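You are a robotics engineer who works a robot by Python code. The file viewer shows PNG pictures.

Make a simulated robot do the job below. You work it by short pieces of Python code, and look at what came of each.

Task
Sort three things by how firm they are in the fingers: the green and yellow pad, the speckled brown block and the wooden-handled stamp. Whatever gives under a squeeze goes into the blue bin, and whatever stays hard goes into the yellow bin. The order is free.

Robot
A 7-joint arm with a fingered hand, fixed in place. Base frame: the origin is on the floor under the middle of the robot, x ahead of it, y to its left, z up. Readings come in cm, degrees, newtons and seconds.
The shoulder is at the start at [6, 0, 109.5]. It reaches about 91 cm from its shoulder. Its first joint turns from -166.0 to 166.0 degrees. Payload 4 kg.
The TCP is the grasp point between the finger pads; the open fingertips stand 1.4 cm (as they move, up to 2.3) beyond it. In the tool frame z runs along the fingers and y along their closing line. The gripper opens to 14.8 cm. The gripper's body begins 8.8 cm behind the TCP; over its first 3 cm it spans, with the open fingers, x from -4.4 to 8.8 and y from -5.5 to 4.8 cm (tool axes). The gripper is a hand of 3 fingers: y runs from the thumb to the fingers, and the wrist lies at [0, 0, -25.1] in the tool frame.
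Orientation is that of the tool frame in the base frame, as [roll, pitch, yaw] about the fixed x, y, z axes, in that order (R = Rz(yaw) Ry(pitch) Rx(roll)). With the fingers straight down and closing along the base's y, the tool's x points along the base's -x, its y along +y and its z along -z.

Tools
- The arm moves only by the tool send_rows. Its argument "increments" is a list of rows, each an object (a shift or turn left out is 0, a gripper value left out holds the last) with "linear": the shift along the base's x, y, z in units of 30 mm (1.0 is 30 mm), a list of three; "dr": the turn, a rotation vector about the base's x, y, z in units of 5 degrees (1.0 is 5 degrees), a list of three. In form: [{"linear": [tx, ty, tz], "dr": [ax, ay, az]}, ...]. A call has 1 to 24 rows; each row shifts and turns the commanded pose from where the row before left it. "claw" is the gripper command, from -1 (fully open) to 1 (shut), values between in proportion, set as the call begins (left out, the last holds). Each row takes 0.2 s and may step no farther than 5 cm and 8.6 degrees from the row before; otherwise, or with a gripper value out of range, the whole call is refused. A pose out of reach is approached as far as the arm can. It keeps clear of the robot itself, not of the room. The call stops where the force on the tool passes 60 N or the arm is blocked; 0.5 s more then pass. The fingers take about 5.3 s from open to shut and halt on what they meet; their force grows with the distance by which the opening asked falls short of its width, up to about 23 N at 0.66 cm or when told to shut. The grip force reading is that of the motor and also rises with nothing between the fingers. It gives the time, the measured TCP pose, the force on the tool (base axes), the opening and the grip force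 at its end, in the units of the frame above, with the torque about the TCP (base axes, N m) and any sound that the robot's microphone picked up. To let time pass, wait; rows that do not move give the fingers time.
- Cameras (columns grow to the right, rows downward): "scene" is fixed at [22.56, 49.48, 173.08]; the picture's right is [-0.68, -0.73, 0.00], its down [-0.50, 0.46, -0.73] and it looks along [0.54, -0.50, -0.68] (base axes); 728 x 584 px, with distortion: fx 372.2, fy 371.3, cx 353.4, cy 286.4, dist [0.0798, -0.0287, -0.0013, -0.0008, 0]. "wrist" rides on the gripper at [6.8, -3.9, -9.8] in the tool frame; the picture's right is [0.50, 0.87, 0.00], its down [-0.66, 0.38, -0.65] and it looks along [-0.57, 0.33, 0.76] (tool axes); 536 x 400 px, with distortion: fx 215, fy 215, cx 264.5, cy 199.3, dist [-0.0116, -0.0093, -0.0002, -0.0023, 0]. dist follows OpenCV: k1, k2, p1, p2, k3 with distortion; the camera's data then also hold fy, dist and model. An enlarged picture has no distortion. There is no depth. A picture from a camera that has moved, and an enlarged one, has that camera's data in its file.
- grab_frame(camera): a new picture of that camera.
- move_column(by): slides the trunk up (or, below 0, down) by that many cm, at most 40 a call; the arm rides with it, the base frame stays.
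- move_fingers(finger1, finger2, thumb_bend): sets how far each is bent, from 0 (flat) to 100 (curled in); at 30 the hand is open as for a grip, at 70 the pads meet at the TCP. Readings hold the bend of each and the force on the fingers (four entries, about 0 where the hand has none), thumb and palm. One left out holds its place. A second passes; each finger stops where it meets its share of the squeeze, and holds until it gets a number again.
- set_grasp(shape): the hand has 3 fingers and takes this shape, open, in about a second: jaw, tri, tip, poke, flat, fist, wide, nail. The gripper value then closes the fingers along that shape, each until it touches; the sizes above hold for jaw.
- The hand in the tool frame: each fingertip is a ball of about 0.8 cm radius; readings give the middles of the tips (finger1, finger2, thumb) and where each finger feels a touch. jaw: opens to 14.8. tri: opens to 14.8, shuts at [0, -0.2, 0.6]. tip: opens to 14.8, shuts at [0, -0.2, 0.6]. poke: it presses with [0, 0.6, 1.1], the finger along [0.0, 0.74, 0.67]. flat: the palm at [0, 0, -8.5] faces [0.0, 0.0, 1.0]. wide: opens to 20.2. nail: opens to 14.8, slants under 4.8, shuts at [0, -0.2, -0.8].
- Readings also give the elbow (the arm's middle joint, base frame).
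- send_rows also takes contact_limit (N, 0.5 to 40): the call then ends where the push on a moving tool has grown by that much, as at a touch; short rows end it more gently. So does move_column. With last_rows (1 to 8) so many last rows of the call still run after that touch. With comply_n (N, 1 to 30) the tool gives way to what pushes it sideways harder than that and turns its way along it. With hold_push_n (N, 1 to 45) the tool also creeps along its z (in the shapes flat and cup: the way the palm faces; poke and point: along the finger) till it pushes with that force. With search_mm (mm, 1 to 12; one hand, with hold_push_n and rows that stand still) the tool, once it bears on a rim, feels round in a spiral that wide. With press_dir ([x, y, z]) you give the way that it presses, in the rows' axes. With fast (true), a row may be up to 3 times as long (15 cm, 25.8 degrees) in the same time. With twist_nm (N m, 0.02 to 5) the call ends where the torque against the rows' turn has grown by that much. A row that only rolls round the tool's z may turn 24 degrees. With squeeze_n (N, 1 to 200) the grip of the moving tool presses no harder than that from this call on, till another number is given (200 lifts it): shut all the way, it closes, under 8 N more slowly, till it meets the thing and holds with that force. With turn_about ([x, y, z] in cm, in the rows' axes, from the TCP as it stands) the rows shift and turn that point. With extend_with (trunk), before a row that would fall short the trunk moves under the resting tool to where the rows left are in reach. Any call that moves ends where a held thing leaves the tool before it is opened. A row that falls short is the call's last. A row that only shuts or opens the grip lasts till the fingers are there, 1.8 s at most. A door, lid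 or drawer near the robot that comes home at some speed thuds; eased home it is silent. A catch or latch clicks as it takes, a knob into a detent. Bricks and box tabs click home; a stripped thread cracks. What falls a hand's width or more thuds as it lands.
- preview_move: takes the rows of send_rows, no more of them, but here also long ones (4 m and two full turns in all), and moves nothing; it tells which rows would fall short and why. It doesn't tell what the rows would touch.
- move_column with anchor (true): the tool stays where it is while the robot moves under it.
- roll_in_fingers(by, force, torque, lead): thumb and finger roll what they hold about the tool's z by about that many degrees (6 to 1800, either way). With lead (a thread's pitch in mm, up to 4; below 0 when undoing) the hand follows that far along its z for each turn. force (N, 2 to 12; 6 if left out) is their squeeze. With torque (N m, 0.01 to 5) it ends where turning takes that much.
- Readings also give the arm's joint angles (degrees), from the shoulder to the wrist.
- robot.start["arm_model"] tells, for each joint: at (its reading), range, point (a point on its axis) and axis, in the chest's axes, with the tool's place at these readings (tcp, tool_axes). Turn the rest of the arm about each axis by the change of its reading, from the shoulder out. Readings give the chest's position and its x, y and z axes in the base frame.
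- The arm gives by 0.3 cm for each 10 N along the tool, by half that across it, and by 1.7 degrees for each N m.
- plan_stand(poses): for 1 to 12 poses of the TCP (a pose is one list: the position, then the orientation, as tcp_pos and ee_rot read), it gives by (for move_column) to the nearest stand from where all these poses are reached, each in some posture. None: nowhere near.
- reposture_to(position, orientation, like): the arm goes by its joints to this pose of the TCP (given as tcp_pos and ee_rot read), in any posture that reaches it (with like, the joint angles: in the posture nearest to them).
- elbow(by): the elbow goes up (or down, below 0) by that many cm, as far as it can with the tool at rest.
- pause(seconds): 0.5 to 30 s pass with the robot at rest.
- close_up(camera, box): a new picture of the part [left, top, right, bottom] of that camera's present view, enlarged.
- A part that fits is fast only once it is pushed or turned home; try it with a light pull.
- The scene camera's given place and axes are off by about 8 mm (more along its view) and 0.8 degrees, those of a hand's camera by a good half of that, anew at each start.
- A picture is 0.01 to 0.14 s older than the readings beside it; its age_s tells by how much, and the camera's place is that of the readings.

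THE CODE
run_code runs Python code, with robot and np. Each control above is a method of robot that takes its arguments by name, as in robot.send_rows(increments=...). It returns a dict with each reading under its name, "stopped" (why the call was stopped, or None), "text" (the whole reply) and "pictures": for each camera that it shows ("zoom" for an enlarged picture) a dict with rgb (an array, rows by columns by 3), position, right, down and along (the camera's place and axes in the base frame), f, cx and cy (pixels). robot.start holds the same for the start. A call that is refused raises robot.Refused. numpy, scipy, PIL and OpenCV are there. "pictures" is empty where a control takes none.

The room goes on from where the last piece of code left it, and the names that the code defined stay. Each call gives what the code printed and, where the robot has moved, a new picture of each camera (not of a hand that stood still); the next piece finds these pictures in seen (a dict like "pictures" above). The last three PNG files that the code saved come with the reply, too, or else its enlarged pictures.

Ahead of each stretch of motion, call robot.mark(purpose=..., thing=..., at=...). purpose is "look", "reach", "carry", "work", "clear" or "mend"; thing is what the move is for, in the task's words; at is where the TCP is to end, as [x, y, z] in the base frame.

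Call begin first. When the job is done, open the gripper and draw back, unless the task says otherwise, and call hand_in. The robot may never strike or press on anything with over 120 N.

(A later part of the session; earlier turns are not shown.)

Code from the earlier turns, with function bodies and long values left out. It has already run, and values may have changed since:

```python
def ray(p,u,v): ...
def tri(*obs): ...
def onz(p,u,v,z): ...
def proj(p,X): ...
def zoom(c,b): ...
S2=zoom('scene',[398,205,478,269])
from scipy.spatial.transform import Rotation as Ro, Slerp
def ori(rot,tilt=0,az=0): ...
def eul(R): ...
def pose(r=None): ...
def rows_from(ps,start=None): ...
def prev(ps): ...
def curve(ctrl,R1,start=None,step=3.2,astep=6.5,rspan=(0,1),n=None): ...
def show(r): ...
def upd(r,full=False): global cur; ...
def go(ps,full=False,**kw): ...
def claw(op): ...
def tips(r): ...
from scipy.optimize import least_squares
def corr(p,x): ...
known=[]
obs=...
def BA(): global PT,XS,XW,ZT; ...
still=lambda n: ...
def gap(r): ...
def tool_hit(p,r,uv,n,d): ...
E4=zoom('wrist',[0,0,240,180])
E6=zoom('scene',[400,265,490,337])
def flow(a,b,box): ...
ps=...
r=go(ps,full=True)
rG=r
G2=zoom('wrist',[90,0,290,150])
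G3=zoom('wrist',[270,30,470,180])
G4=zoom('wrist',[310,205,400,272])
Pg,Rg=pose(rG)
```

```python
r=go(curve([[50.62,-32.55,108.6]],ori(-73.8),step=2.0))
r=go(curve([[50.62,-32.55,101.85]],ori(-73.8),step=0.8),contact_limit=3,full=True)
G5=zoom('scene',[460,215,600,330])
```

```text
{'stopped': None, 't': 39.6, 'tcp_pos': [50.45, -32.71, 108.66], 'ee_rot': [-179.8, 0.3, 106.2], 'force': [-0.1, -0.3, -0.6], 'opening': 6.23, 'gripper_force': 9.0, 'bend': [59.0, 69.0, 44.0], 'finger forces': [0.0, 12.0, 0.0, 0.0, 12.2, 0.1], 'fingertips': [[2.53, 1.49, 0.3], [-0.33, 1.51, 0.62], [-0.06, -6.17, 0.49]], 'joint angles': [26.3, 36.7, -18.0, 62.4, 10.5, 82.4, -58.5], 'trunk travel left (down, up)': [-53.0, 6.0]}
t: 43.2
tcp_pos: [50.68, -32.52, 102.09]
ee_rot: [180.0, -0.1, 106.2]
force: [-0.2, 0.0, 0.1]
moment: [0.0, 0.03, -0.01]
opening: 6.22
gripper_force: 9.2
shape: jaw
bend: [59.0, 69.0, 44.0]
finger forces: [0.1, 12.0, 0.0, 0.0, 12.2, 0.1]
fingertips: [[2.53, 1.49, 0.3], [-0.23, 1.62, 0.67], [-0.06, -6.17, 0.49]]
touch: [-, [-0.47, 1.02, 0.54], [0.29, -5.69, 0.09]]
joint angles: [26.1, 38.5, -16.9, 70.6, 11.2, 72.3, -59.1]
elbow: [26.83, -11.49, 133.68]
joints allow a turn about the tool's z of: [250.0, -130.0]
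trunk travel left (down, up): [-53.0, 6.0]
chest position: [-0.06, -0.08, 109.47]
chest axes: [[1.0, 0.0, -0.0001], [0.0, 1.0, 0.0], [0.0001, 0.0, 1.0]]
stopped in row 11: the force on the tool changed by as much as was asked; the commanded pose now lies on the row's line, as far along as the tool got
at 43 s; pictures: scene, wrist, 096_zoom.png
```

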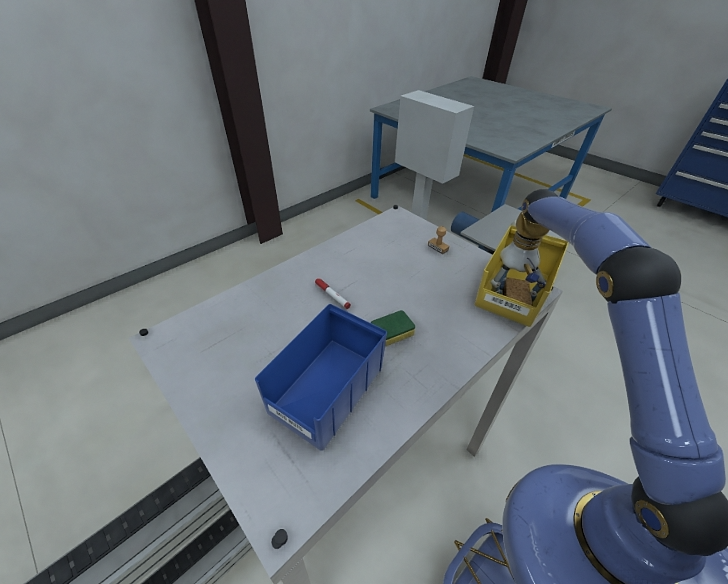

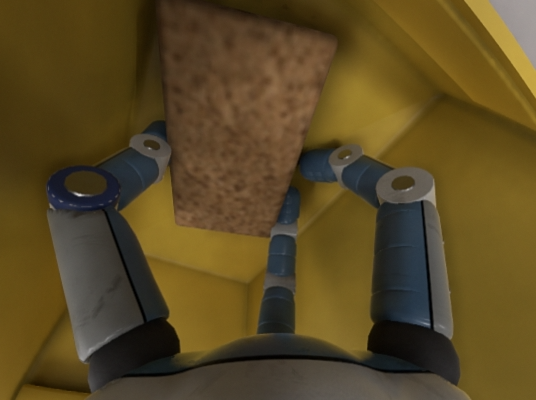

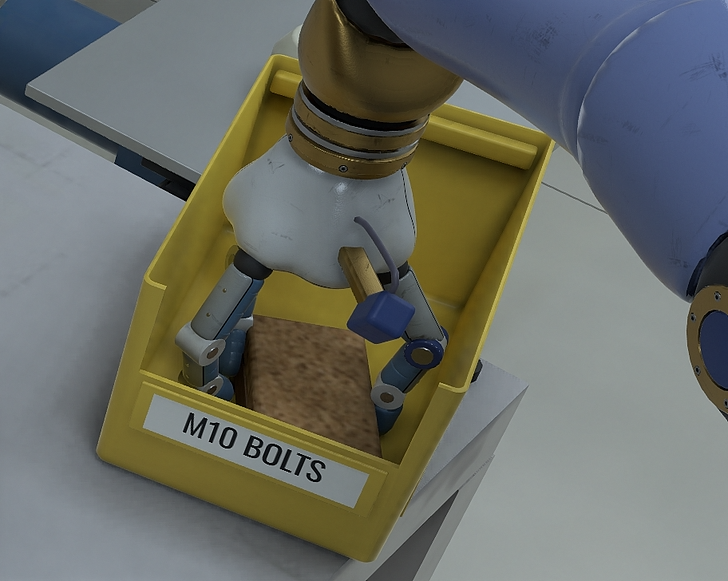

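```python
def hand_spheres(rs):
    S=[]
    for a,rr in zip((30,150,270),rs):
        u=np.array([np.cos(np.radians(a)),np.sin(np.radians(a)),0]);w=np.array([-u[1],u[0],0]);ez=np.array([0,0,1.])
        pip=np.interp(rr,[0.8,3.5,5.25,7.1,8.2],[5.0,6.2,6.75,6.9,6.7]);dip=np.interp(rr,[0.8,3.5,5.25,7.1,8.2],[2.8,4.7,5.7,7.0,7.8])
        J=[u*3.8-8.8*ez,u*pip-4.8*ez,u*dip-1.7*ez,u*rr+0.6*ez]
        for A,B in zip(J[:-1],J[1:]):
            for t in np.linspace(0,1,4):S.append((*(A+(B-A)*t),0.85))
        for s in(-.5,.5):S.append((*(J[1]+s*w),1.0))
        S.append((*(u*3-10.5*ez),1.9))
    S+=[(0,0,-12,3.6),(0,0,-17,3.6),(0,0,-23,4.5),(7.7,-4.45,-10.9,1.7)]
    return np.array(S)
def mkbin(fa,fb,ba,bb):
    f=(fa+fb)[:2]/2;b=(ba+bb)[:2]/2;ax=(b-f)/np.linalg.norm(b-f)
    return f,ax
YB=mkbin(PT['y++'],PT['y-+'],PT['y+-'],PT['y--'])
axb=PT['blue+-'][:2]-PT['blue++'][:2];axb/=np.linalg.norm(axb)
BB=((PT['blue--']+PT['blue+-'])[:2]/2-23.1*axb,axb)
boxes=[((0,7.05,99.8),(23.2,7.45,112.4)),((0,-7.45,99.8),(23.2,-7.05,112.4)),((22.7,-7.4,99.8),(23.2,7.4,112.4)),((21.6,-7.4,110),(23.2,7.4,111.5)),((-.1,-7.4,99.8),(.6,7.4,106.7)),((-.1,6.1,99.8),(.3,7.4,112.4)),((-.1,-7.4,99.8),(.3,-6.1,112.4))]
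def clear(p,R,rs,extra=None):
    S=hand_spheres(rs)
    if extra is not None:S=np.vstack([S,extra])
    X=np.array(p)+R.apply(S[:,:3]);m=99
    for f,ax in (YB,BB):
        L=np.c_[(X[:,:2]-f)@ax,(X[:,:2]-f)@np.array([-ax[1],ax[0]]),X[:,2]]
        for lo,hi in boxes:m=min(m,(np.linalg.norm(L-np.clip(L,lo,hi),axis=1)-S[:,3]).min())
    return round(float(m),1)
knob=np.array([76.38,-35.45,106.0]);RS=ori(-27,40,-27)
gS=knob-RS.apply([0,-0.6,0.25]);preS=gS+np.array([-2.5,1.3,6.5])
p0,Rc=pose()
pa=[(p0+np.array([0,0,z]),Rc) for z in (0.8,2.2,4.2,6.5,8.8,11)]
pb=curve([p0+[0,0,16],[56,-33,119],[68,-33.5,117],preS],RS,start=pa[-1],rspan=(0.1,0.9),step=3.0)
print(gS,len(pa+pb),[clear(p,R,(6.9,)*3) for p,R in pa+pb],clear(gS,RS,(4.3,)*3));print(prev(pa+pb[:-1]+[(preS,RS),(gS,RS)]))
robot.mark(purpose='clear',thing='speckled brown block',at=[50.7,-32.5,116])
r=upd(robot.send_rows(increments=still(1),claw=claw(11.8)))
```

```text
[ 76.50921231 -34.84244122 106.19151111] 21 [0.7, 0.7, 0.7, 0.8, 0.8, 0.8, 1.2, 2.0, 2.5, 2.9, 3.2, 3.7, 3.8, 2.7, 2.7, 3.9, 5.6, 4.5, 3.5, 3.5, 3.5] 4.1
every row is in reach
fingertips at the last pose, as now bent (base frame): [[75.7, -32.7, 104.4], [77.8, -33.7, 105.9], [74.1, -40.5, 105.8]]
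{'stopped': None, 't': 44.5, 'tcp_pos': [50.68, -32.52, 102.07], 'ee_rot': [179.9, -0.1, 106.2], 'force': [0.8, -0.3, 0.0], 'opening': 12.04, 'gripper_force': 0.0, 'bend': [38.0, 38.0, 37.0], 'finger forces': [0.0, 0.0, 0.0, 0.1, 0.0, 0.1], 'fingertips': [[5.74, 3.31, 0.61], [-5.89, 3.4, 0.62], [0.0, -6.69, 0.58]], 'joint angles': [26.1, 38.6, -16.9, 70.6, 11.2, 72.3, -59.1], 'trunk travel left (down, up)': [-53.0, 6.0]}
at 44 s; pictures: scene, wrist
```

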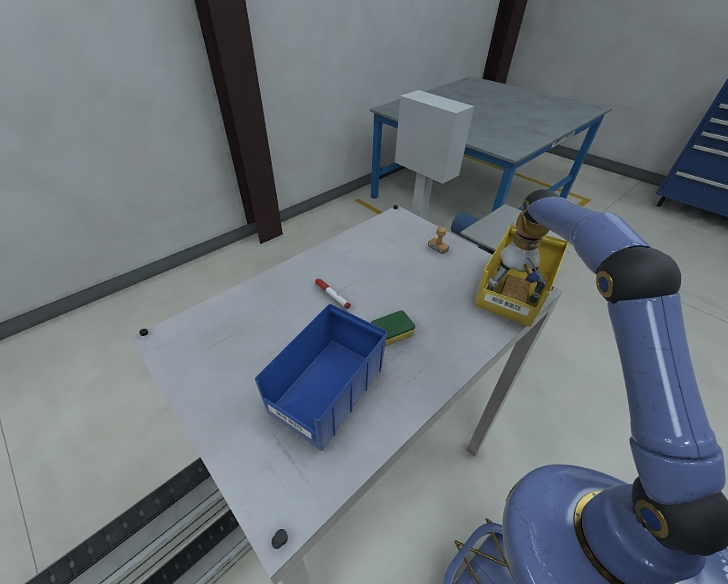

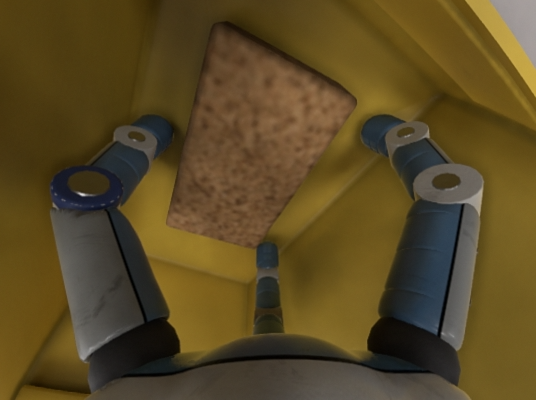

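```python
blk=[onz(corr(seen['wrist'],XW),*uv,102.7) for uv in [(214,24),(357,104),(256,249),(167,226)]]
print(blk,[((b[:2]-YB[0])@YB[1]).round(1) for b in blk])
r=go(pa)
robot.mark(purpose='reach',thing='wooden-handled stamp',at=[float(x) for x in gS.round(1)])
r=go(pb,claw=claw(8.5));rS=r
K1=zoom('wrist',[180,20,380,170])
K2=zoom('scene',[390,165,540,285])
```

```text
[array([ 43.83, -28.46, 102.7 ]), array([ 49.63, -26.26, 102.7 ]), array([ 53.67, -36.49, 102.7 ]), array([ 47.92, -38.82, 102.7 ])] [np.float64(3.6), np.float64(3.1), np.float64(14.1), np.float64(14.7)]
{'stopped': None, 't': 46.1, 'tcp_pos': [50.7, -32.42, 113.25], 'ee_rot': [179.9, -0.1, 106.2], 'force': [-0.4, -0.6, 0.2], 'opening': 12.06, 'gripper_force': 0.1, 'bend': [38.0, 38.0, 37.0], 'finger forces': [0.0, 0.1, 0.1, 0.1, 0.0, 0.0], 'fingertips': [[5.74, 3.31, 0.61], [-5.83, 3.25, 0.56], [0.0, -6.69, 0.58]], 'joint angles': [27.8, 37.3, -16.8, 53.0, 10.3, 90.9, -57.4], 'trunk travel left (down, up)': [-53.0, 6.0]}
{'stopped': None, 't': 49.5, 'tcp_pos': [74.2, -33.54, 112.51], 'ee_rot': [-179.9, 40.0, 153.1], 'force': [0.3, -0.8, 0.4], 'opening': 8.51, 'gripper_force': 0.2, 'bend': [47.0, 47.0, 47.0], 'finger forces': [0.1, 0.1, 0.0, 0.0, 0.0, 0.0], 'fingertips': [[4.44, 2.47, 0.61], [-4.39, 2.49, 0.56], [0.01, -5.14, 0.56]], 'joint angles': [23.4, 47.9, -6.6, 44.6, 5.7, 47.9, -91.5], 'trunk travel left (down, up)': [-53.0, 6.0]}
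at 50 s; pictures: scene, wrist, 103_zoom.png, 104_zoom.png
```

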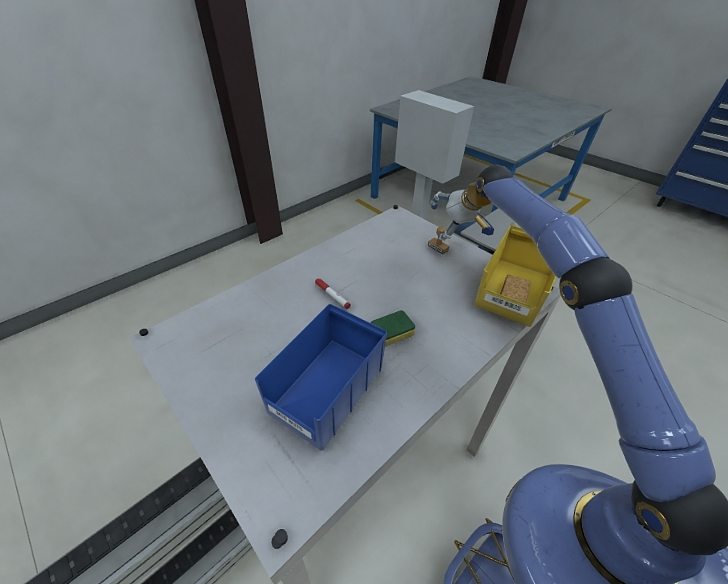

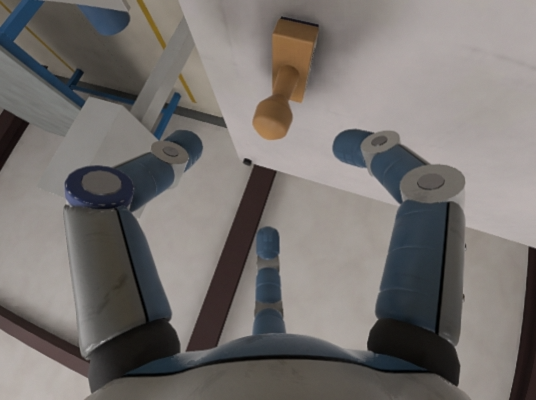

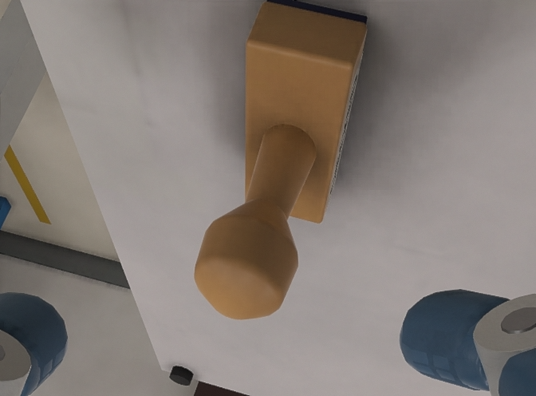

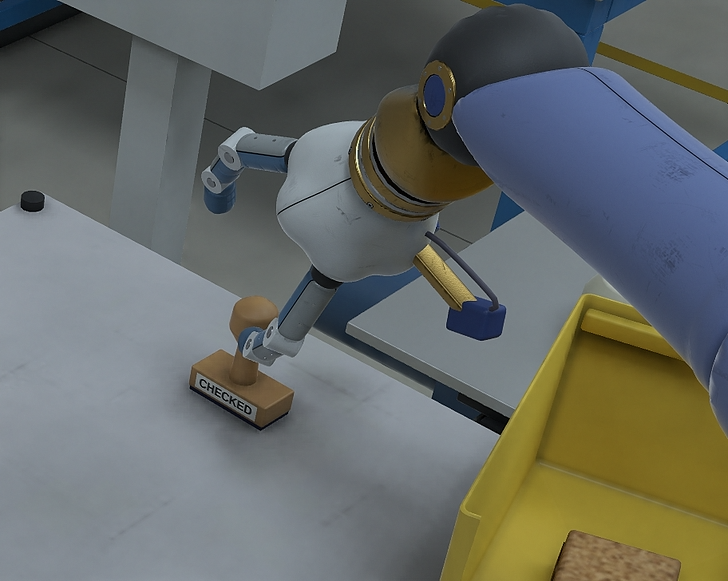

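```python
obs['Ts-+'].append(('w',K1,(368,16),3));obs['s++'].append(('w',K1,(322,223),3));obs['s-+'].append(('w',K1,(353,64),3));obs['s--'].append(('w',K1,(247,39),3))
obs['knob'].append(('w',K1,(246,265),3))
tt=tips(rS)
known+= [('s',K2,tt[1],(219,199),2.5),('s',K2,tt[0],(252,341),3),('w',K1,tt[0],(445,334),5),('w',K1,tt[2],(24,336),5),('w',seen['wrist'],tt[1],(268,239),2)]
BA()
K1c=corr(K1,XW);print('knob dia',102/K1c['f']*((PT['knob']-K1c['position'])@K1c['along']))
print([proj(corr(K2,XS),t).round() for t in tt],[proj(K1c,t).round() for t in tt],proj(K1c,PT['knob']))
for t in (40,38,36,35,34,32):
    R_=ori(-27,t,-27);g_=PT['knob']-R_.apply([0,-0.6,0.25]);print(t,prev([(g_,R_)]).split('\n')[0])
```

```text
cost 27.005443068413502 [ 0.2   0.51  1.77  0.12 -0.53 -0.61] [-0.26  0.09 -0.45 -0.08 -0.14  0.37] table 99.86 0.13
b-- [ 57.43 -17.61 102.48] [0.09 0.08 0.2 ]
b-+ [ 57.61 -11.47 102.15] [0.1  0.1  0.21]
b++ [ 68.28 -11.51 102.52] [0.15 0.1  0.18]
b+- [ 68.29 -17.59 102.6 ] [0.16 0.09 0.21]
Tb-+ [ 57.49 -11.61  99.89] [0.1  0.09 0.14]
Tb-- [ 57.53 -17.63  99.89] [0.1  0.1  0.15]
p1 [ 63.38  -4.24 102.75] [0.18 0.17 0.27]
p2 [ 57.53  -2.73 102.76] [0.13 0.18 0.26]
p3 [ 65.78   4.35 102.89] [0.18 0.19 0.22]
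pen [ 75.43   3.53 100.68] [0.24 0.19 0.25]
Ts-+ [ 73.36 -33.93  99.79] [0.12 0.08 0.13]
Ts++ [ 79.28 -33.96  99.88] [0.19 0.14 0.16]
s++ [ 79.45 -34.02 101.56] [0.17 0.1  0.14]
s-+ [ 73.37 -33.89 101.5 ] [0.14 0.09 0.15]
blue-- [ 55.94   9.83 112.19] [0.21 0.2  0.25]
blue+- [ 70.06  13.55 112.28] [0.29 0.22 0.28]
blue++ [ 63.9   35.93 112.45] [0.33 0.29 0.36]
Tblue+- [69.58 13.86 99.86] [0.23 0.27 0.16]
y-- [ 45.96 -48.09 112.28] [0.28 0.41 0.47]
y+- [ 60.13 -44.06 112.28] [0.35 0.37 0.42]
y++ [ 53.72 -21.96 112.23] [0.13 0.09 0.18]
y-+ [ 39.52 -25.8  112.48] [0.23 0.27 0.41]
bolt [ 43.57 -42.74 100.96] [0.49 0.6  1.19]
c-- [ 55.12 -19.98 102.34] [0.08 0.09 0.21]
c-+ [ 54.46 -13.82 102.08] [0.08 0.08 0.28]
c++ [ 65.33 -12.7  102.44] [0.12 0.09 0.18]
c+- [ 66.03 -18.81 102.45] [0.15 0.11 0.22]
p4 [ 59.85   5.64 103.1 ] [0.12 0.28 0.18]
yfloor+- [ 59.18 -43.2  100.87] [0.66 1.72 1.48]
yfront [ 52.69 -22.31 106.7 ] [0.1  0.11 0.19]
Ts-- [ 73.24 -36.77  99.84] [0.16 0.12 0.15]
s-- [ 73.25 -36.86 101.52] [0.18 0.11 0.19]
knob [ 76.36 -35.5  106.09] [0.23 0.13 0.16]
flange [ 52.7  -22.14 112.37] [0.08 0.07 0.13]
knob dia 3.0889235687695424
[array([253., 338.]), array([221., 197.]), array([353., 249.])] [array([443., 346.]), array([234., 577.]), array([ 29., 351.])] [244.01116212 265.06462086]
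40 every row is in reach
38 every row is in reach
36 every row is in reach
35 would fall short: row 1 (row 1: the arm is stretched; short by 0.3 cm and 0.0 degrees; another posture of the arm reaches the last pose; with extend_with the robot looks for a place from which the rows are in reach)
34 would fall short: row 1 (row 1: the arm is stretched; short by 1.0 cm and 1.0 degrees; the last pose is in reach with the trunk moved by 5.0 cm; with extend_with the robot looks for a place from which the rows are in reach)
32 would fall short: row 1 (row 1: the arm is stretched; short by 2.3 cm and 3.0 degrees; no clear posture reaches the last pose from here; it does with the tool turned by [6.0, -27.0, 11.0] degrees about the base axes; with extend_with the robot looks for a place from which the rows are in reach)
at 50 s; pictures: scene, wrist
```

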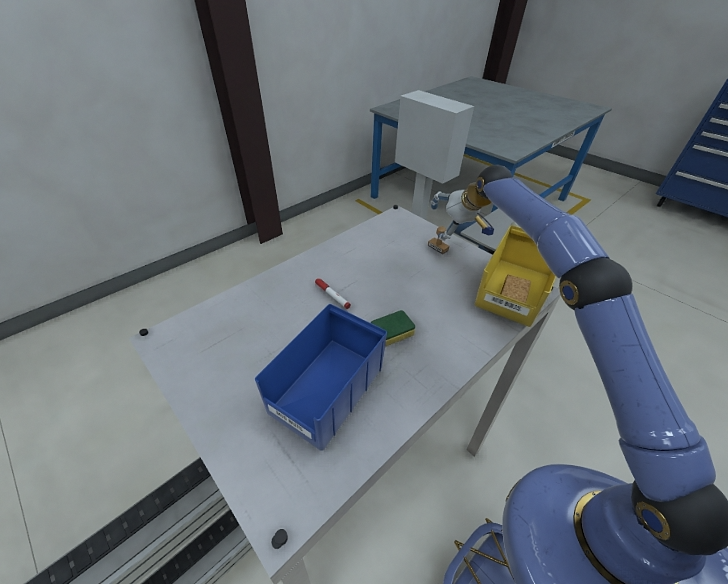

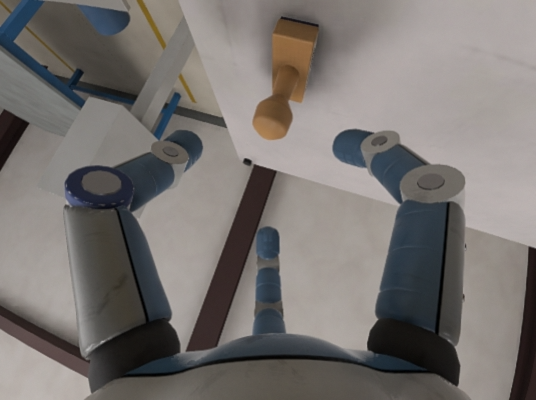

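```python
knob=np.array([76.36,-35.47,106.1]);RS=ori(-27,39,-27)
gS=knob-RS.apply([0,-0.4,0.25]);print(gS)
robot.mark(purpose='reach',thing='wooden-handled stamp',at=[float(x) for x in gS.round(1)])
r=go(curve([gS+[-1.4,0.7,2.5],gS],RS,step=1.2),claw=claw(6.2),contact_limit=5)
P_,R_=pose();kt=R_.inv().apply(knob-P_);print('knob in tool',kt.round(2))
K3=zoom('wrist',[170,60,370,260]);K4=zoom('scene',[400,195,500,275])
if not r['stopped'] and np.linalg.norm(kt-[0,-0.4,0.25])<0.4:
    robot.mark(purpose='work',thing='wooden-handled stamp',at=[float(x) for x in gS.round(1)])
    r=upd(robot.send_rows(increments=still(2),claw=1,squeeze_n=3),True);rs3=r
    K5=zoom('wrist',[170,60,370,260])
```

```text
[ 76.40141406 -35.04217102 106.29428649]
{'stopped': None, 't': 52.8, 'tcp_pos': [76.42, -35.09, 106.35], 'ee_rot': [179.7, 38.9, 152.9], 'force': [-0.1, -0.8, 0.4], 'opening': 6.12, 'gripper_force': 0.0, 'bend': [53.0, 53.0, 54.0], 'finger forces': [0.0, 0.1, 0.0, 0.0, 0.0, 0.0], 'fingertips': [[3.38, 1.89, 0.72], [-3.37, 1.97, 0.51], [-0.02, -3.93, 0.63]], 'joint angles': [24.7, 57.5, -5.7, 36.5, 6.0, 47.2, -91.6], 'trunk travel left (down, up)': [-53.0, 6.0]}
knob in tool [ 0.06 -0.37  0.27]
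t: 55.8
tcp_pos: [76.43, -35.1, 106.33]
ee_rot: [179.7, 38.9, 152.9]
force: [-0.1, -0.4, -0.2]
mean force: [0.06, 0.12, 0.15]
moment: [-0.04, 0.02, 0.03]
opening: 2.29
gripper_force: 3.1
shape: jaw
bend: [64.0, 69.0, 63.0]
finger forces: [0.7, 0.3, 0.0, 0.0, 0.8, 0.0]
fingertips: [[1.76, 1.02, 0.49], [-0.98, 0.43, 0.35], [-0.03, -1.88, 0.5]]
touch: [[1.41, 0.33, 0.08], [-0.31, 0.24, 0.13], [0.15, -1.59, -0.3]]
joint angles: [24.7, 57.6, -5.7, 36.5, 6.0, 47.2, -91.6]
elbow: [33.57, -13.32, 124.31]
joints allow a turn about the tool's z of: [280.0, -90.0]
trunk travel left (down, up): [-53.0, 6.0]
chest position: [-0.05, -0.08, 109.47]
chest axes: [[1.0, 0.0, -0.0002], [0.0, 1.0, 0.0], [0.0002, 0.0, 1.0]]
at 56 s; pictures: scene, wrist, 114_zoom.png, 115_zoom.png, 117_zoom.png
```

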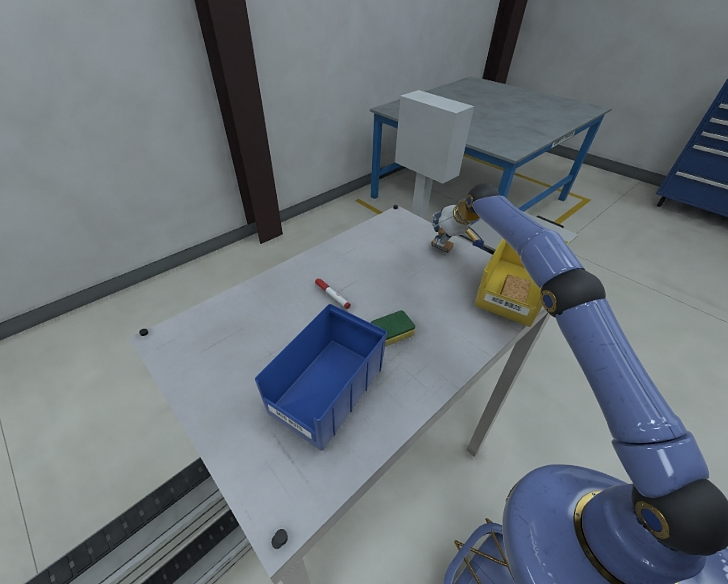

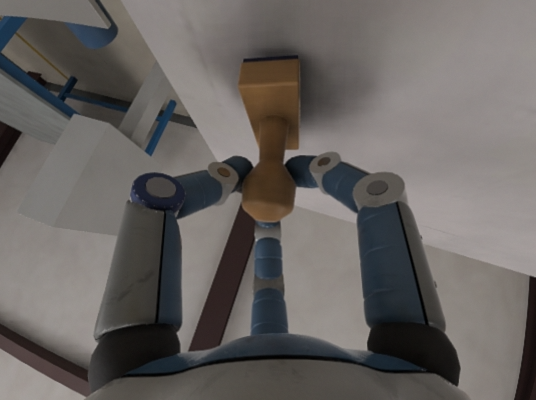

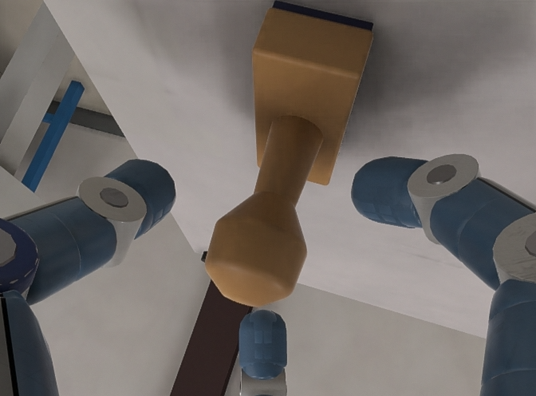

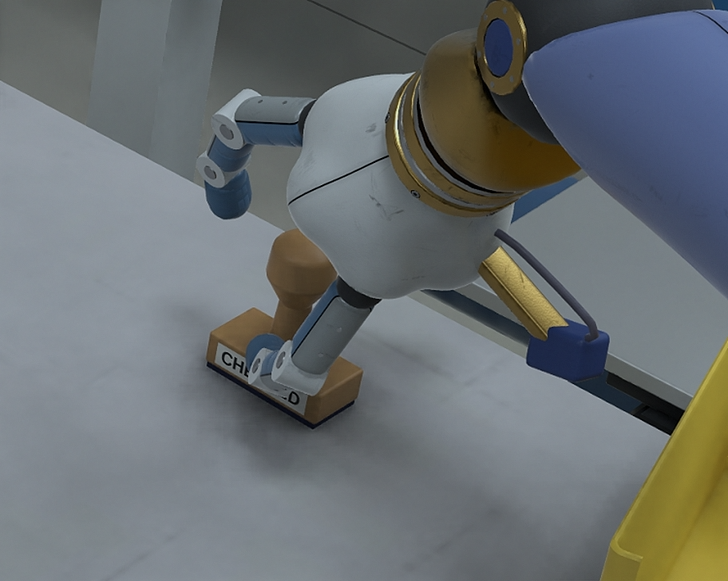

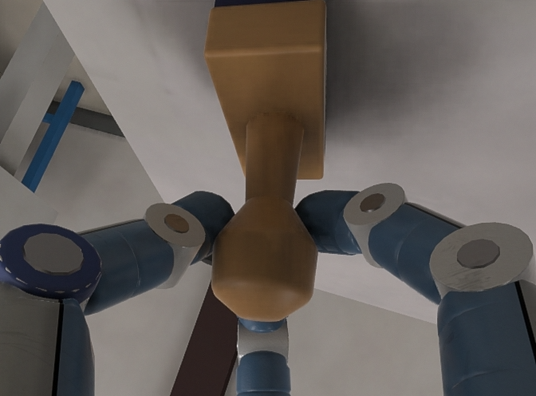

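```python
r=upd(robot.send_rows(increments=still(3)),True);rs3b=r
K6=zoom('wrist',[150,40,390,240]);K7=zoom('scene',[400,195,500,275])
```

```text
t: 56.5
tcp_pos: [76.43, -35.1, 106.34]
ee_rot: [179.7, 38.9, 152.9]
force: [-1.2, 0.9, -0.6]
mean force: [0.01, -0.14, -0.31]
moment: [-0.02, 0.01, 0.01]
opening: 2.23
gripper_force: 3.2
shape: jaw
bend: [64.0, 70.0, 63.0]
finger forces: [0.6, 0.3, 0.0, 0.1, 0.5, 0.0]
fingertips: [[1.65, 1.0, 0.49], [-1.01, 0.48, 0.42], [0.07, -1.83, 0.49]]
touch: [[1.3, 0.41, 0.08], [-0.3, 0.22, -0.02], [0.2, -1.48, -0.4]]
joint angles: [24.7, 57.6, -5.7, 36.5, 6.0, 47.1, -91.6]
elbow: [33.57, -13.32, 124.31]
joints allow a turn about the tool's z of: [280.0, -90.0]
trunk travel left (down, up): [-53.0, 6.0]
chest position: [-0.05, -0.08, 109.47]
chest axes: [[1.0, 0.0, -0.0002], [0.0, 1.0, 0.0], [0.0002, 0.0, 1.0]]
at 57 s; pictures: scene, wrist, 120_zoom.png, 121_zoom.png
```

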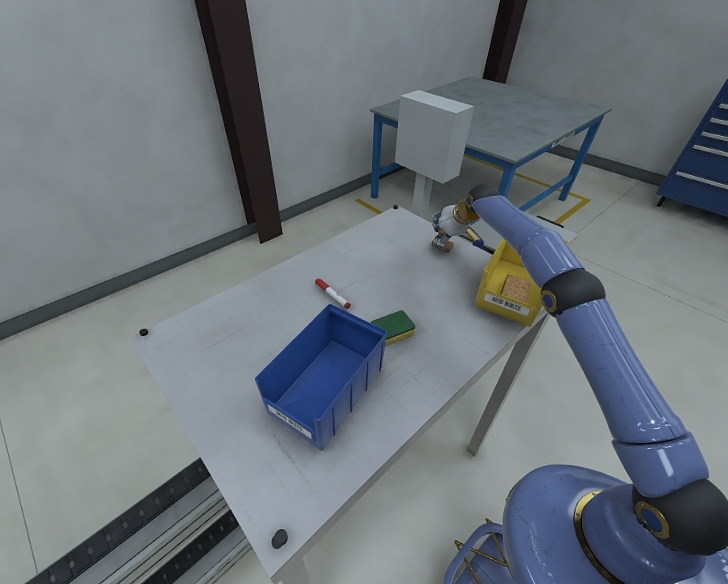

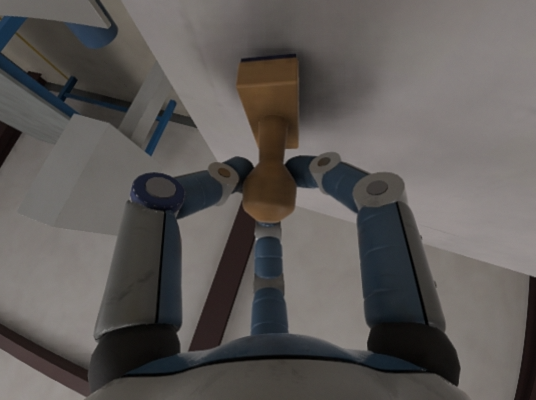

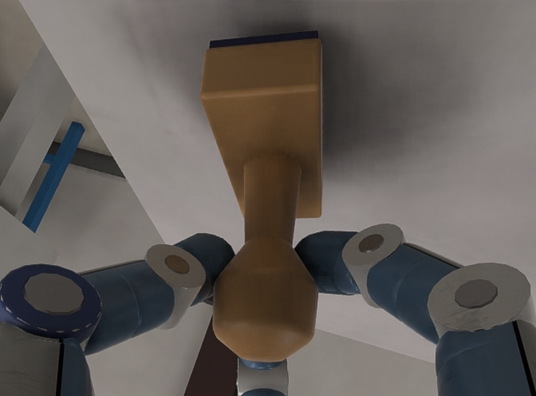

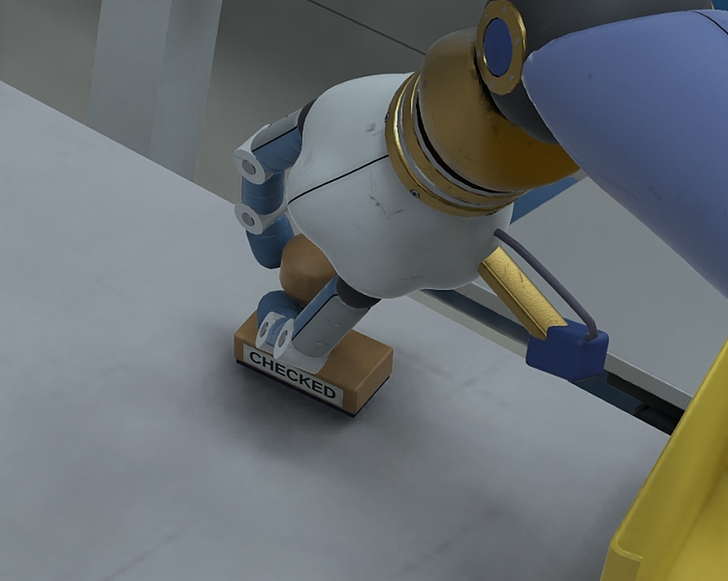

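```python
M={'s--':[-3.05,-1.45,1.7],'s-+':[-3.05,1.45,1.7],'s++':[3.05,1.45,1.7],'s+-':[3.05,-1.45,1.7],'T--':[-2.97,-1.4,0],'T-+':[-2.97,1.4,0],'T++':[2.97,1.4,0],'T+-':[2.97,-1.4,0],'knob':[0,0,6.25]}
def fit_stamp(ob,x0):
    def res(x):
        R=Ro.from_rotvec(x[3:]);return np.concatenate([proj(corr(p,XS if c=='s' else XW),x[:3]+R.apply(M[k]))-uv for c,p,k,uv in ob])
    s=least_squares(res,x0,loss='soft_l1',f_scale=3);R=Ro.from_rotvec(s.x[3:])
    print('res',s.fun.round(0),'\npos',s.x[:3].round(2),'rpy',R.as_euler('xyz',degrees=True).round(1),'axis',R.apply([0,0,1]).round(3),'low',min((s.x[:3]+R.apply(M[k]))[2] for k in M).round(2))
    return s.x[:3],R
sp,sR=fit_stamp([('w',K6,'T--',(210,41)),('w',K6,'T-+',(318,30)),('w',K6,'s--',(201,96)),('w',K6,'s-+',(320,86)),('w',K6,'s++',(321,217)),('w',K6,'knob',(265,306)),
 ('s',K7,'T-+',(354,417)),('s',K7,'s--',(394,349)),('s',K7,'s++',(234,335)),('s',K7,'s-+',(357,390))],[75,-35,100.3,0,0,0.1])
P_,R_=pose();print(R_.inv().apply(sp+sR.apply(M['knob'])-P_),R_.inv().apply(sR.apply([0,0,-1])))
for uv in [(157,187),(223,172)]:print(tool_hit(seen['wrist'],r,uv,[1,0,0],0.95))
```

```text
res [ 1.  1.  1.  2.  0. -3. -0. -2.  1. -2.  0. -0.  1. -3. -0. -3.  1. -1.
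 -0. -1.] 
pos [ 75.45 -36.43 100.7 ] rpy [-14.2   0.6   6.4] axis [-0.017  0.246  0.969] low 100.33
[ 0.56387076 -0.31425165 -0.99920455] [ 0.50942481 -0.21518746  0.83317508]
[ 0.95 -5.3  -3.98]
[ 0.95 -3.15 -1.44]
at 57 s; pictures: none, as the robot has not moved
```

```python
kw=sp+sR.apply(M['knob']);kt=R_.inv().apply(kw-P_)
ax=sR.apply([0,0,1]);rv=np.cross(ax,[0,0,1]);rv=rv/np.linalg.norm(rv)*np.radians(12)
R1=Ro.from_rotvec(rv)*R_
k1=np.array([73.6,-33.6,106.1]);p1=k1-R1.apply(kt)
ps=curve([(P_+p1)/2+[0,0,0.35],p1+[0,0,0.5],p1],R1,step=0.6,astep=2.5,rspan=(0,0.8))
print(p1,len(ps),[clear(p,R,(1.9,1.1,1.9)) for p,R in ps],prev(ps))
robot.mark(purpose='mend',thing='wooden-handled stamp',at=[float(x) for x in p1.round(1)])
if min(clear(p,R,(1.9,1.1,1.9)) for p,R in ps)>1.0 and prev(ps).startswith('every'):
    r=go(ps,contact_limit=4,full=True)
    K8=zoom('wrist',[150,40,390,240]);K9=zoom('scene',[400,195,500,275])
```

```text
[ 74.68720109 -33.70724225 105.6292485 ] 8 [3.8, 3.6, 3.4, 3.1, 2.9, 2.6, 2.5, 2.5] every row is in reach
fingertips at the last pose, as now bent (base frame): [[74.1, -32.2, 104.6], [75.6, -33.8, 105.9], [74.0, -35.4, 104.9]]
t: 58.4
tcp_pos: [74.69, -33.71, 105.72]
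ee_rot: [167.9, 32.5, 145.8]
force: [0.1, -0.5, -0.8]
moment: [-0.02, -0.03, -0.02]
opening: 1.83
gripper_force: 2.4
shape: jaw
bend: [67.0, 71.0, 65.0]
finger forces: [0.2, 0.0, 0.0, 0.0, 0.2, 0.0]
fingertips: [[1.32, 0.88, 0.46], [-0.58, 0.43, 0.45], [-0.03, -1.51, 0.37]]
joint angles: [29.3, 57.2, 0.0, 36.2, 11.8, 54.0, -92.7]
elbow: [32.38, -14.73, 124.44]
joints allow a turn about the tool's z of: [270.0, -90.0]
trunk travel left (down, up): [-53.0, 6.0]
chest position: [-0.05, -0.08, 109.47]
chest axes: [[1.0, 0.0, -0.0002], [0.0, 1.0, 0.0], [0.0002, 0.0, 1.0]]
at 58 s; pictures: scene, wrist, 126_zoom.png, 127_zoom.png
```

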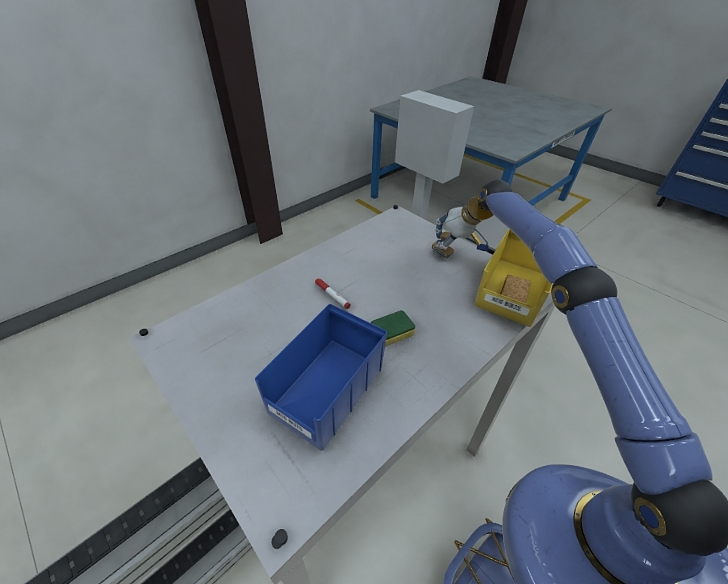

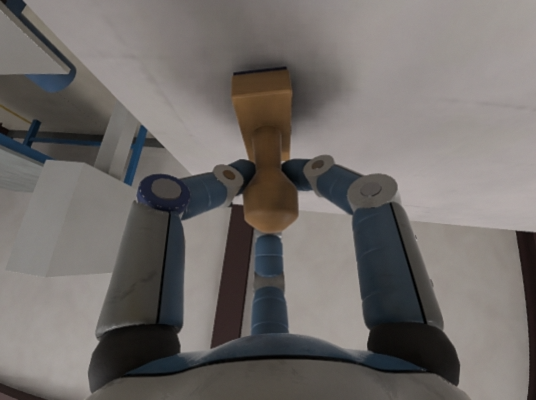

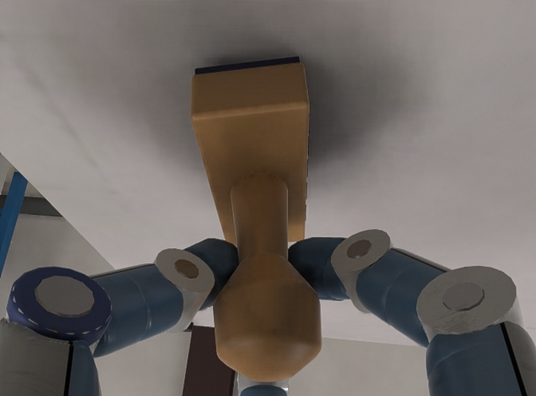

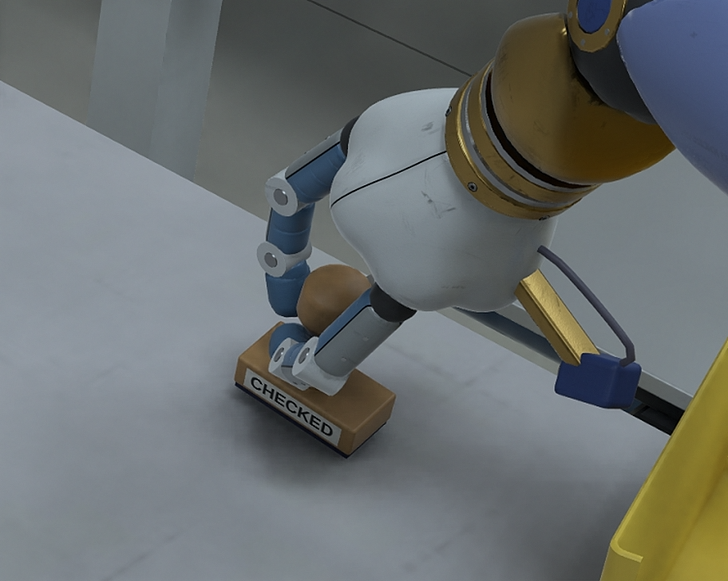

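```python
sp,sR=fit_stamp([('w',K8,'T--',(195,69)),('w',K8,'T-+',(299,56)),('w',K8,'s--',(192,117)),('w',K8,'s-+',(308,104)),('w',K8,'knob',(267,323)),
 ('s',K9,'T-+',(347,458)),('s',K9,'s--',(396,395)),('s',K9,'s++',(239,357)),('s',K9,'s-+',(355,432)),('s',K9,'T++',(234,385))],[74,-34,100.3,0,0,0.1])
P_,R_=pose();print(sp+sR.apply(M['knob']),R_.inv().apply(sp+sR.apply(M['knob'])-P_),R_.inv().apply(sR.apply([0,0,-1])))
```

```text
res [ 0. -0.  1.  0. -0. -2. -0. -2.  0. -0.  0. -4. -0. -4. -1.  0. -1. -3.
  1. -0.] 
pos [ 74.03 -34.51 100.57] rpy [-9.2 -5.1  3.1] axis [-0.096  0.155  0.983] low 100.09
[ 73.43618795 -33.54049128 106.71722243] [ 0.41914941 -0.24818104 -1.53556191] [ 0.38807608 -0.26529702  0.88261795]
at 58 s; pictures: none, as the robot has not moved
```

```python
r=go(curve([P_+[0.05,-0.1,-0.45],P_+[0.3,-0.6,-0.75]],R_,n=3),contact_limit=4)
K8=zoom('wrist',[150,40,390,240])
r=upd(robot.send_rows(increments=still(1),claw=claw(4.8)))
K10=zoom('wrist',[150,40,390,240]);K11=zoom('scene',[400,195,500,275])
```

```text
{'stopped': None, 't': 59.5, 'tcp_pos': [74.89, -34.31, 104.95], 'ee_rot': [168.0, 32.3, 145.8], 'force': [0.2, -0.2, 0.3], 'opening': 1.83, 'gripper_force': 3.1, 'bend': [67.0, 71.0, 65.0], 'finger forces': [0.1, 0.1, 0.0, 0.0, 0.1, 0.0], 'fingertips': [[1.32, 0.88, 0.46], [-0.58, 0.43, 0.45], [-0.03, -1.51, 0.37]], 'joint angles': [29.6, 59.6, 0.0, 32.8, 11.7, 55.1, -92.9], 'trunk travel left (down, up)': [-53.0, 6.0]}
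{'stopped': None, 't': 60.5, 'tcp_pos': [74.91, -34.31, 104.96], 'ee_rot': [168.0, 32.3, 145.8], 'force': [0.5, -0.5, -0.6], 'opening': 4.75, 'gripper_force': 0.1, 'bend': [57.0, 58.0, 57.0], 'finger forces': [0.0, 0.0, 0.1, 0.0, 0.0, 0.0], 'fingertips': [[2.71, 1.58, 0.56], [-2.7, 1.61, 0.49], [0.07, -3.16, 0.57]], 'joint angles': [29.6, 59.5, 0.0, 32.9, 11.7, 55.0, -92.9], 'trunk travel left (down, up)': [-53.0, 6.0]}
at 61 s; pictures: scene, wrist, 130_zoom.png, 132_zoom.png, 133_zoom.png
```

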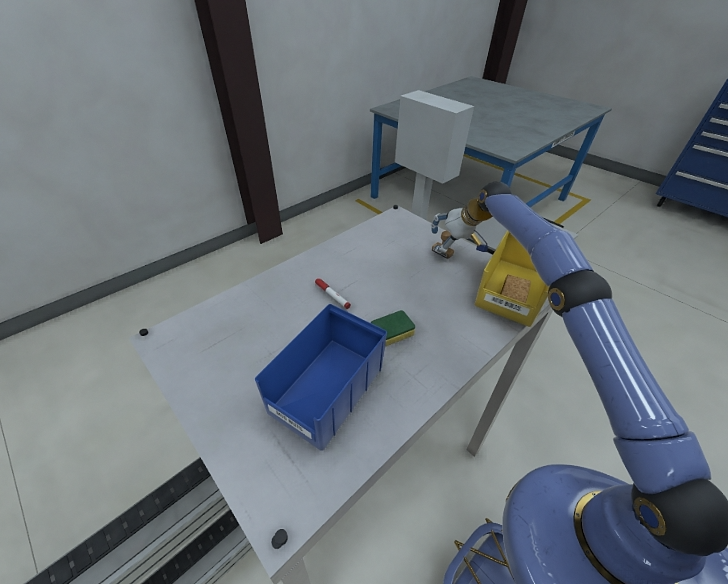

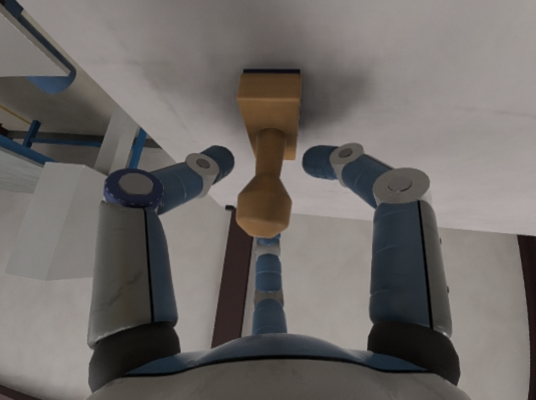

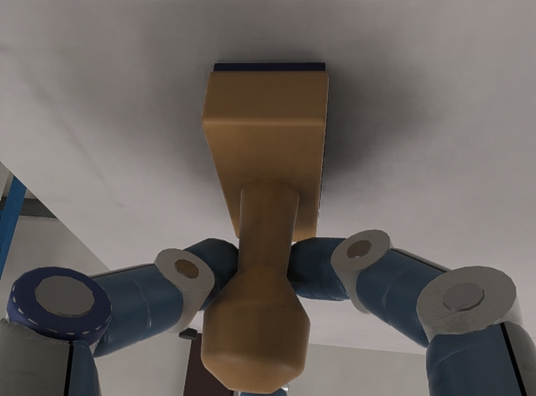

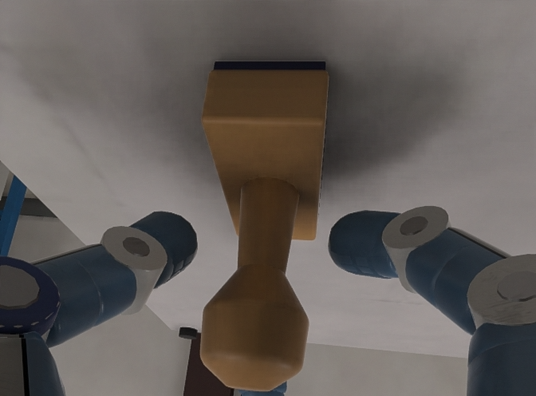

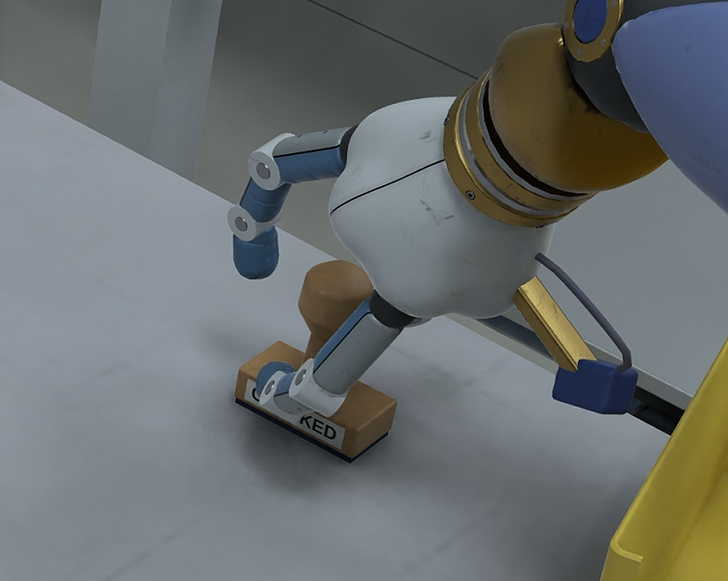

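```python
sp,sR=fit_stamp([('w',K10,'T--',(214,61)),('w',K10,'T-+',(325,61)),('w',K10,'s--',(202,121)),('w',K10,'s-+',(325,121)),('w',K10,'s++',(316,240)),('w',K10,'knob',(255,332)),
 ('s',K11,'T-+',(350,463)),('s',K11,'s--',(397,402)),('s',K11,'s++',(238,369)),('s',K11,'T--',(388,436)),('s',K11,'T++',(235,402))],[74,-34,100.3,0,0,0.1])
P_,R_=pose();kw=sp+sR.apply(M['knob'])
RN=ori(-27,30.5,-27);nk=sp+sR.apply([0,0,3.7])
pN=nk-RN.apply([-0.2,0.1,0.55]);print(nk,pN,RN.inv().apply(kw-pN))
ps=curve([pN],RN,n=4)
for p,R in ps:
    S=hand_spheres((3.15,)*3);X=p+R.apply(S[:,:3]);print(clear(p,R,(3.15,)*3),(np.linalg.norm(X-kw,axis=1)-S[:,3]-1.6).min().round(2),(X[:,2]-S[:,3]).min().round(2))
print(prev(ps))
```

```text
res [ 1.  1.  2.  1.  1. -5. -1. -3.  0. -4. -0.  0.  0. -3. -0. -3.  1.  0.
 -0. -5.  0. -1.] 
pos [ 73.86 -34.5   99.88] rpy [0.2 0.7 3.4] axis [ 0.013 -0.003  1.   ] low 99.83
[ 73.90997471 -34.51070757 103.57812673] [ 73.46231122 -34.39484425 103.9505151 ] [-1.52334933  0.10780659 -1.62972145]
2.4 1.1 102.18
2.1 0.85 101.81
1.9 0.49 101.44
1.8 0.28 101.2
every row is in reach
fingertips at the last pose, as now bent (base frame): [[72.3, -32.1, 102.0], [76.4, -34.2, 104.8], [72.2, -37.4, 103.4]]
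at 61 s; pictures: scene, wrist
```

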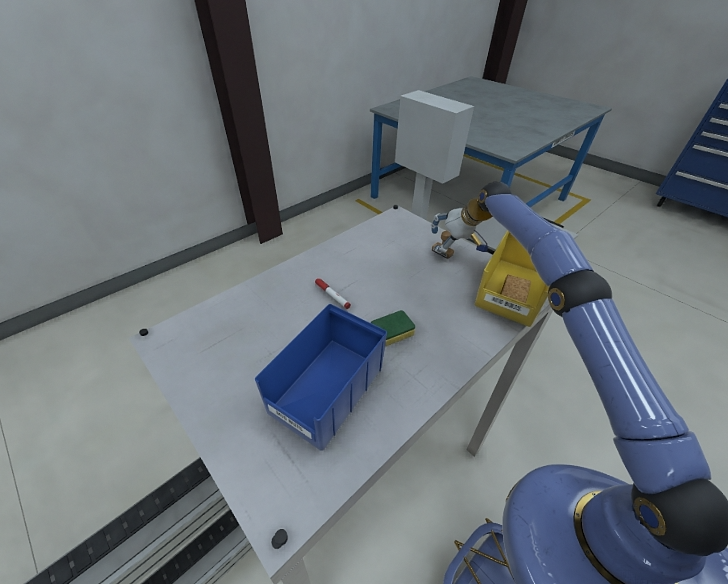

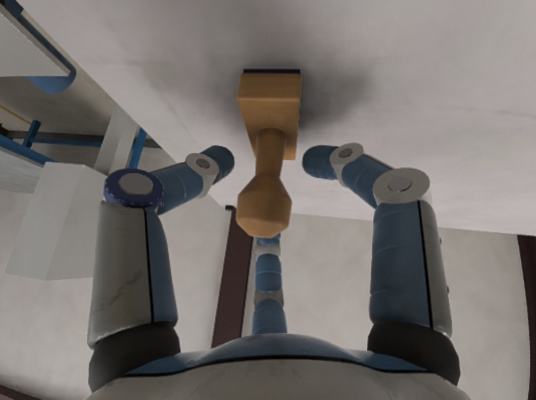

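```python
pN=pN+[0,0,0.12]
robot.mark(purpose='mend',thing='wooden-handled stamp',at=[float(x) for x in pN.round(1)])
r=go(curve([pN],RN,n=4),contact_limit=4)
r=upd(robot.move_fingers(finger1=66.5,finger2=59.5,thumb_bend=66),True)
K12=zoom('wrist',[150,60,390,280]);K13=zoom('scene',[400,195,500,275])
```

```text
{'stopped': None, 't': 61.8, 'tcp_pos': [73.25, -34.48, 104.04], 'ee_rot': [180.0, 30.3, 153.3], 'force': [0.5, -0.3, -0.3], 'opening': 4.79, 'gripper_force': 0.2, 'bend': [57.0, 57.0, 57.0], 'finger forces': [0.1, 0.0, 0.1, 0.1, 0.0, 0.0], 'fingertips': [[2.71, 1.58, 0.56], [-2.7, 1.61, 0.49], [0.07, -3.16, 0.57]], 'joint angles': [25.6, 58.0, -5.1, 35.8, 5.5, 56.0, -92.2], 'trunk travel left (down, up)': [-53.0, 6.0]}
t: 63.1
tcp_pos: [73.27, -34.45, 104.04]
ee_rot: [179.8, 30.2, 153.1]
force: [-0.1, 0.0, 0.0]
mean force: [-0.18, 0.16, 0.0]
moment: [0.04, -0.02, 0.01]
opening: 3.31
gripper_force: 0.7
shape: fingers
bend: [58.0, 58.0, 62.0]
finger forces: [0.2, 0.0, 0.0, 0.0, 0.1, 0.1]
fingertips: [[2.52, 1.52, 0.85], [-2.55, 1.48, 0.59], [-0.03, -2.53, 0.77]]
joint angles: [25.6, 58.1, -5.1, 35.7, 5.6, 56.1, -92.2]
elbow: [33.54, -13.24, 124.11]
trunk travel left (down, up): [-53.0, 6.0]
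chest position: [-0.06, -0.08, 109.47]
chest axes: [[1.0, 0.0, -0.0001], [0.0, 1.0, 0.0], [0.0001, 0.0, 1.0]]
at 63 s; pictures: scene, wrist, 139_zoom.png, 140_zoom.png
```

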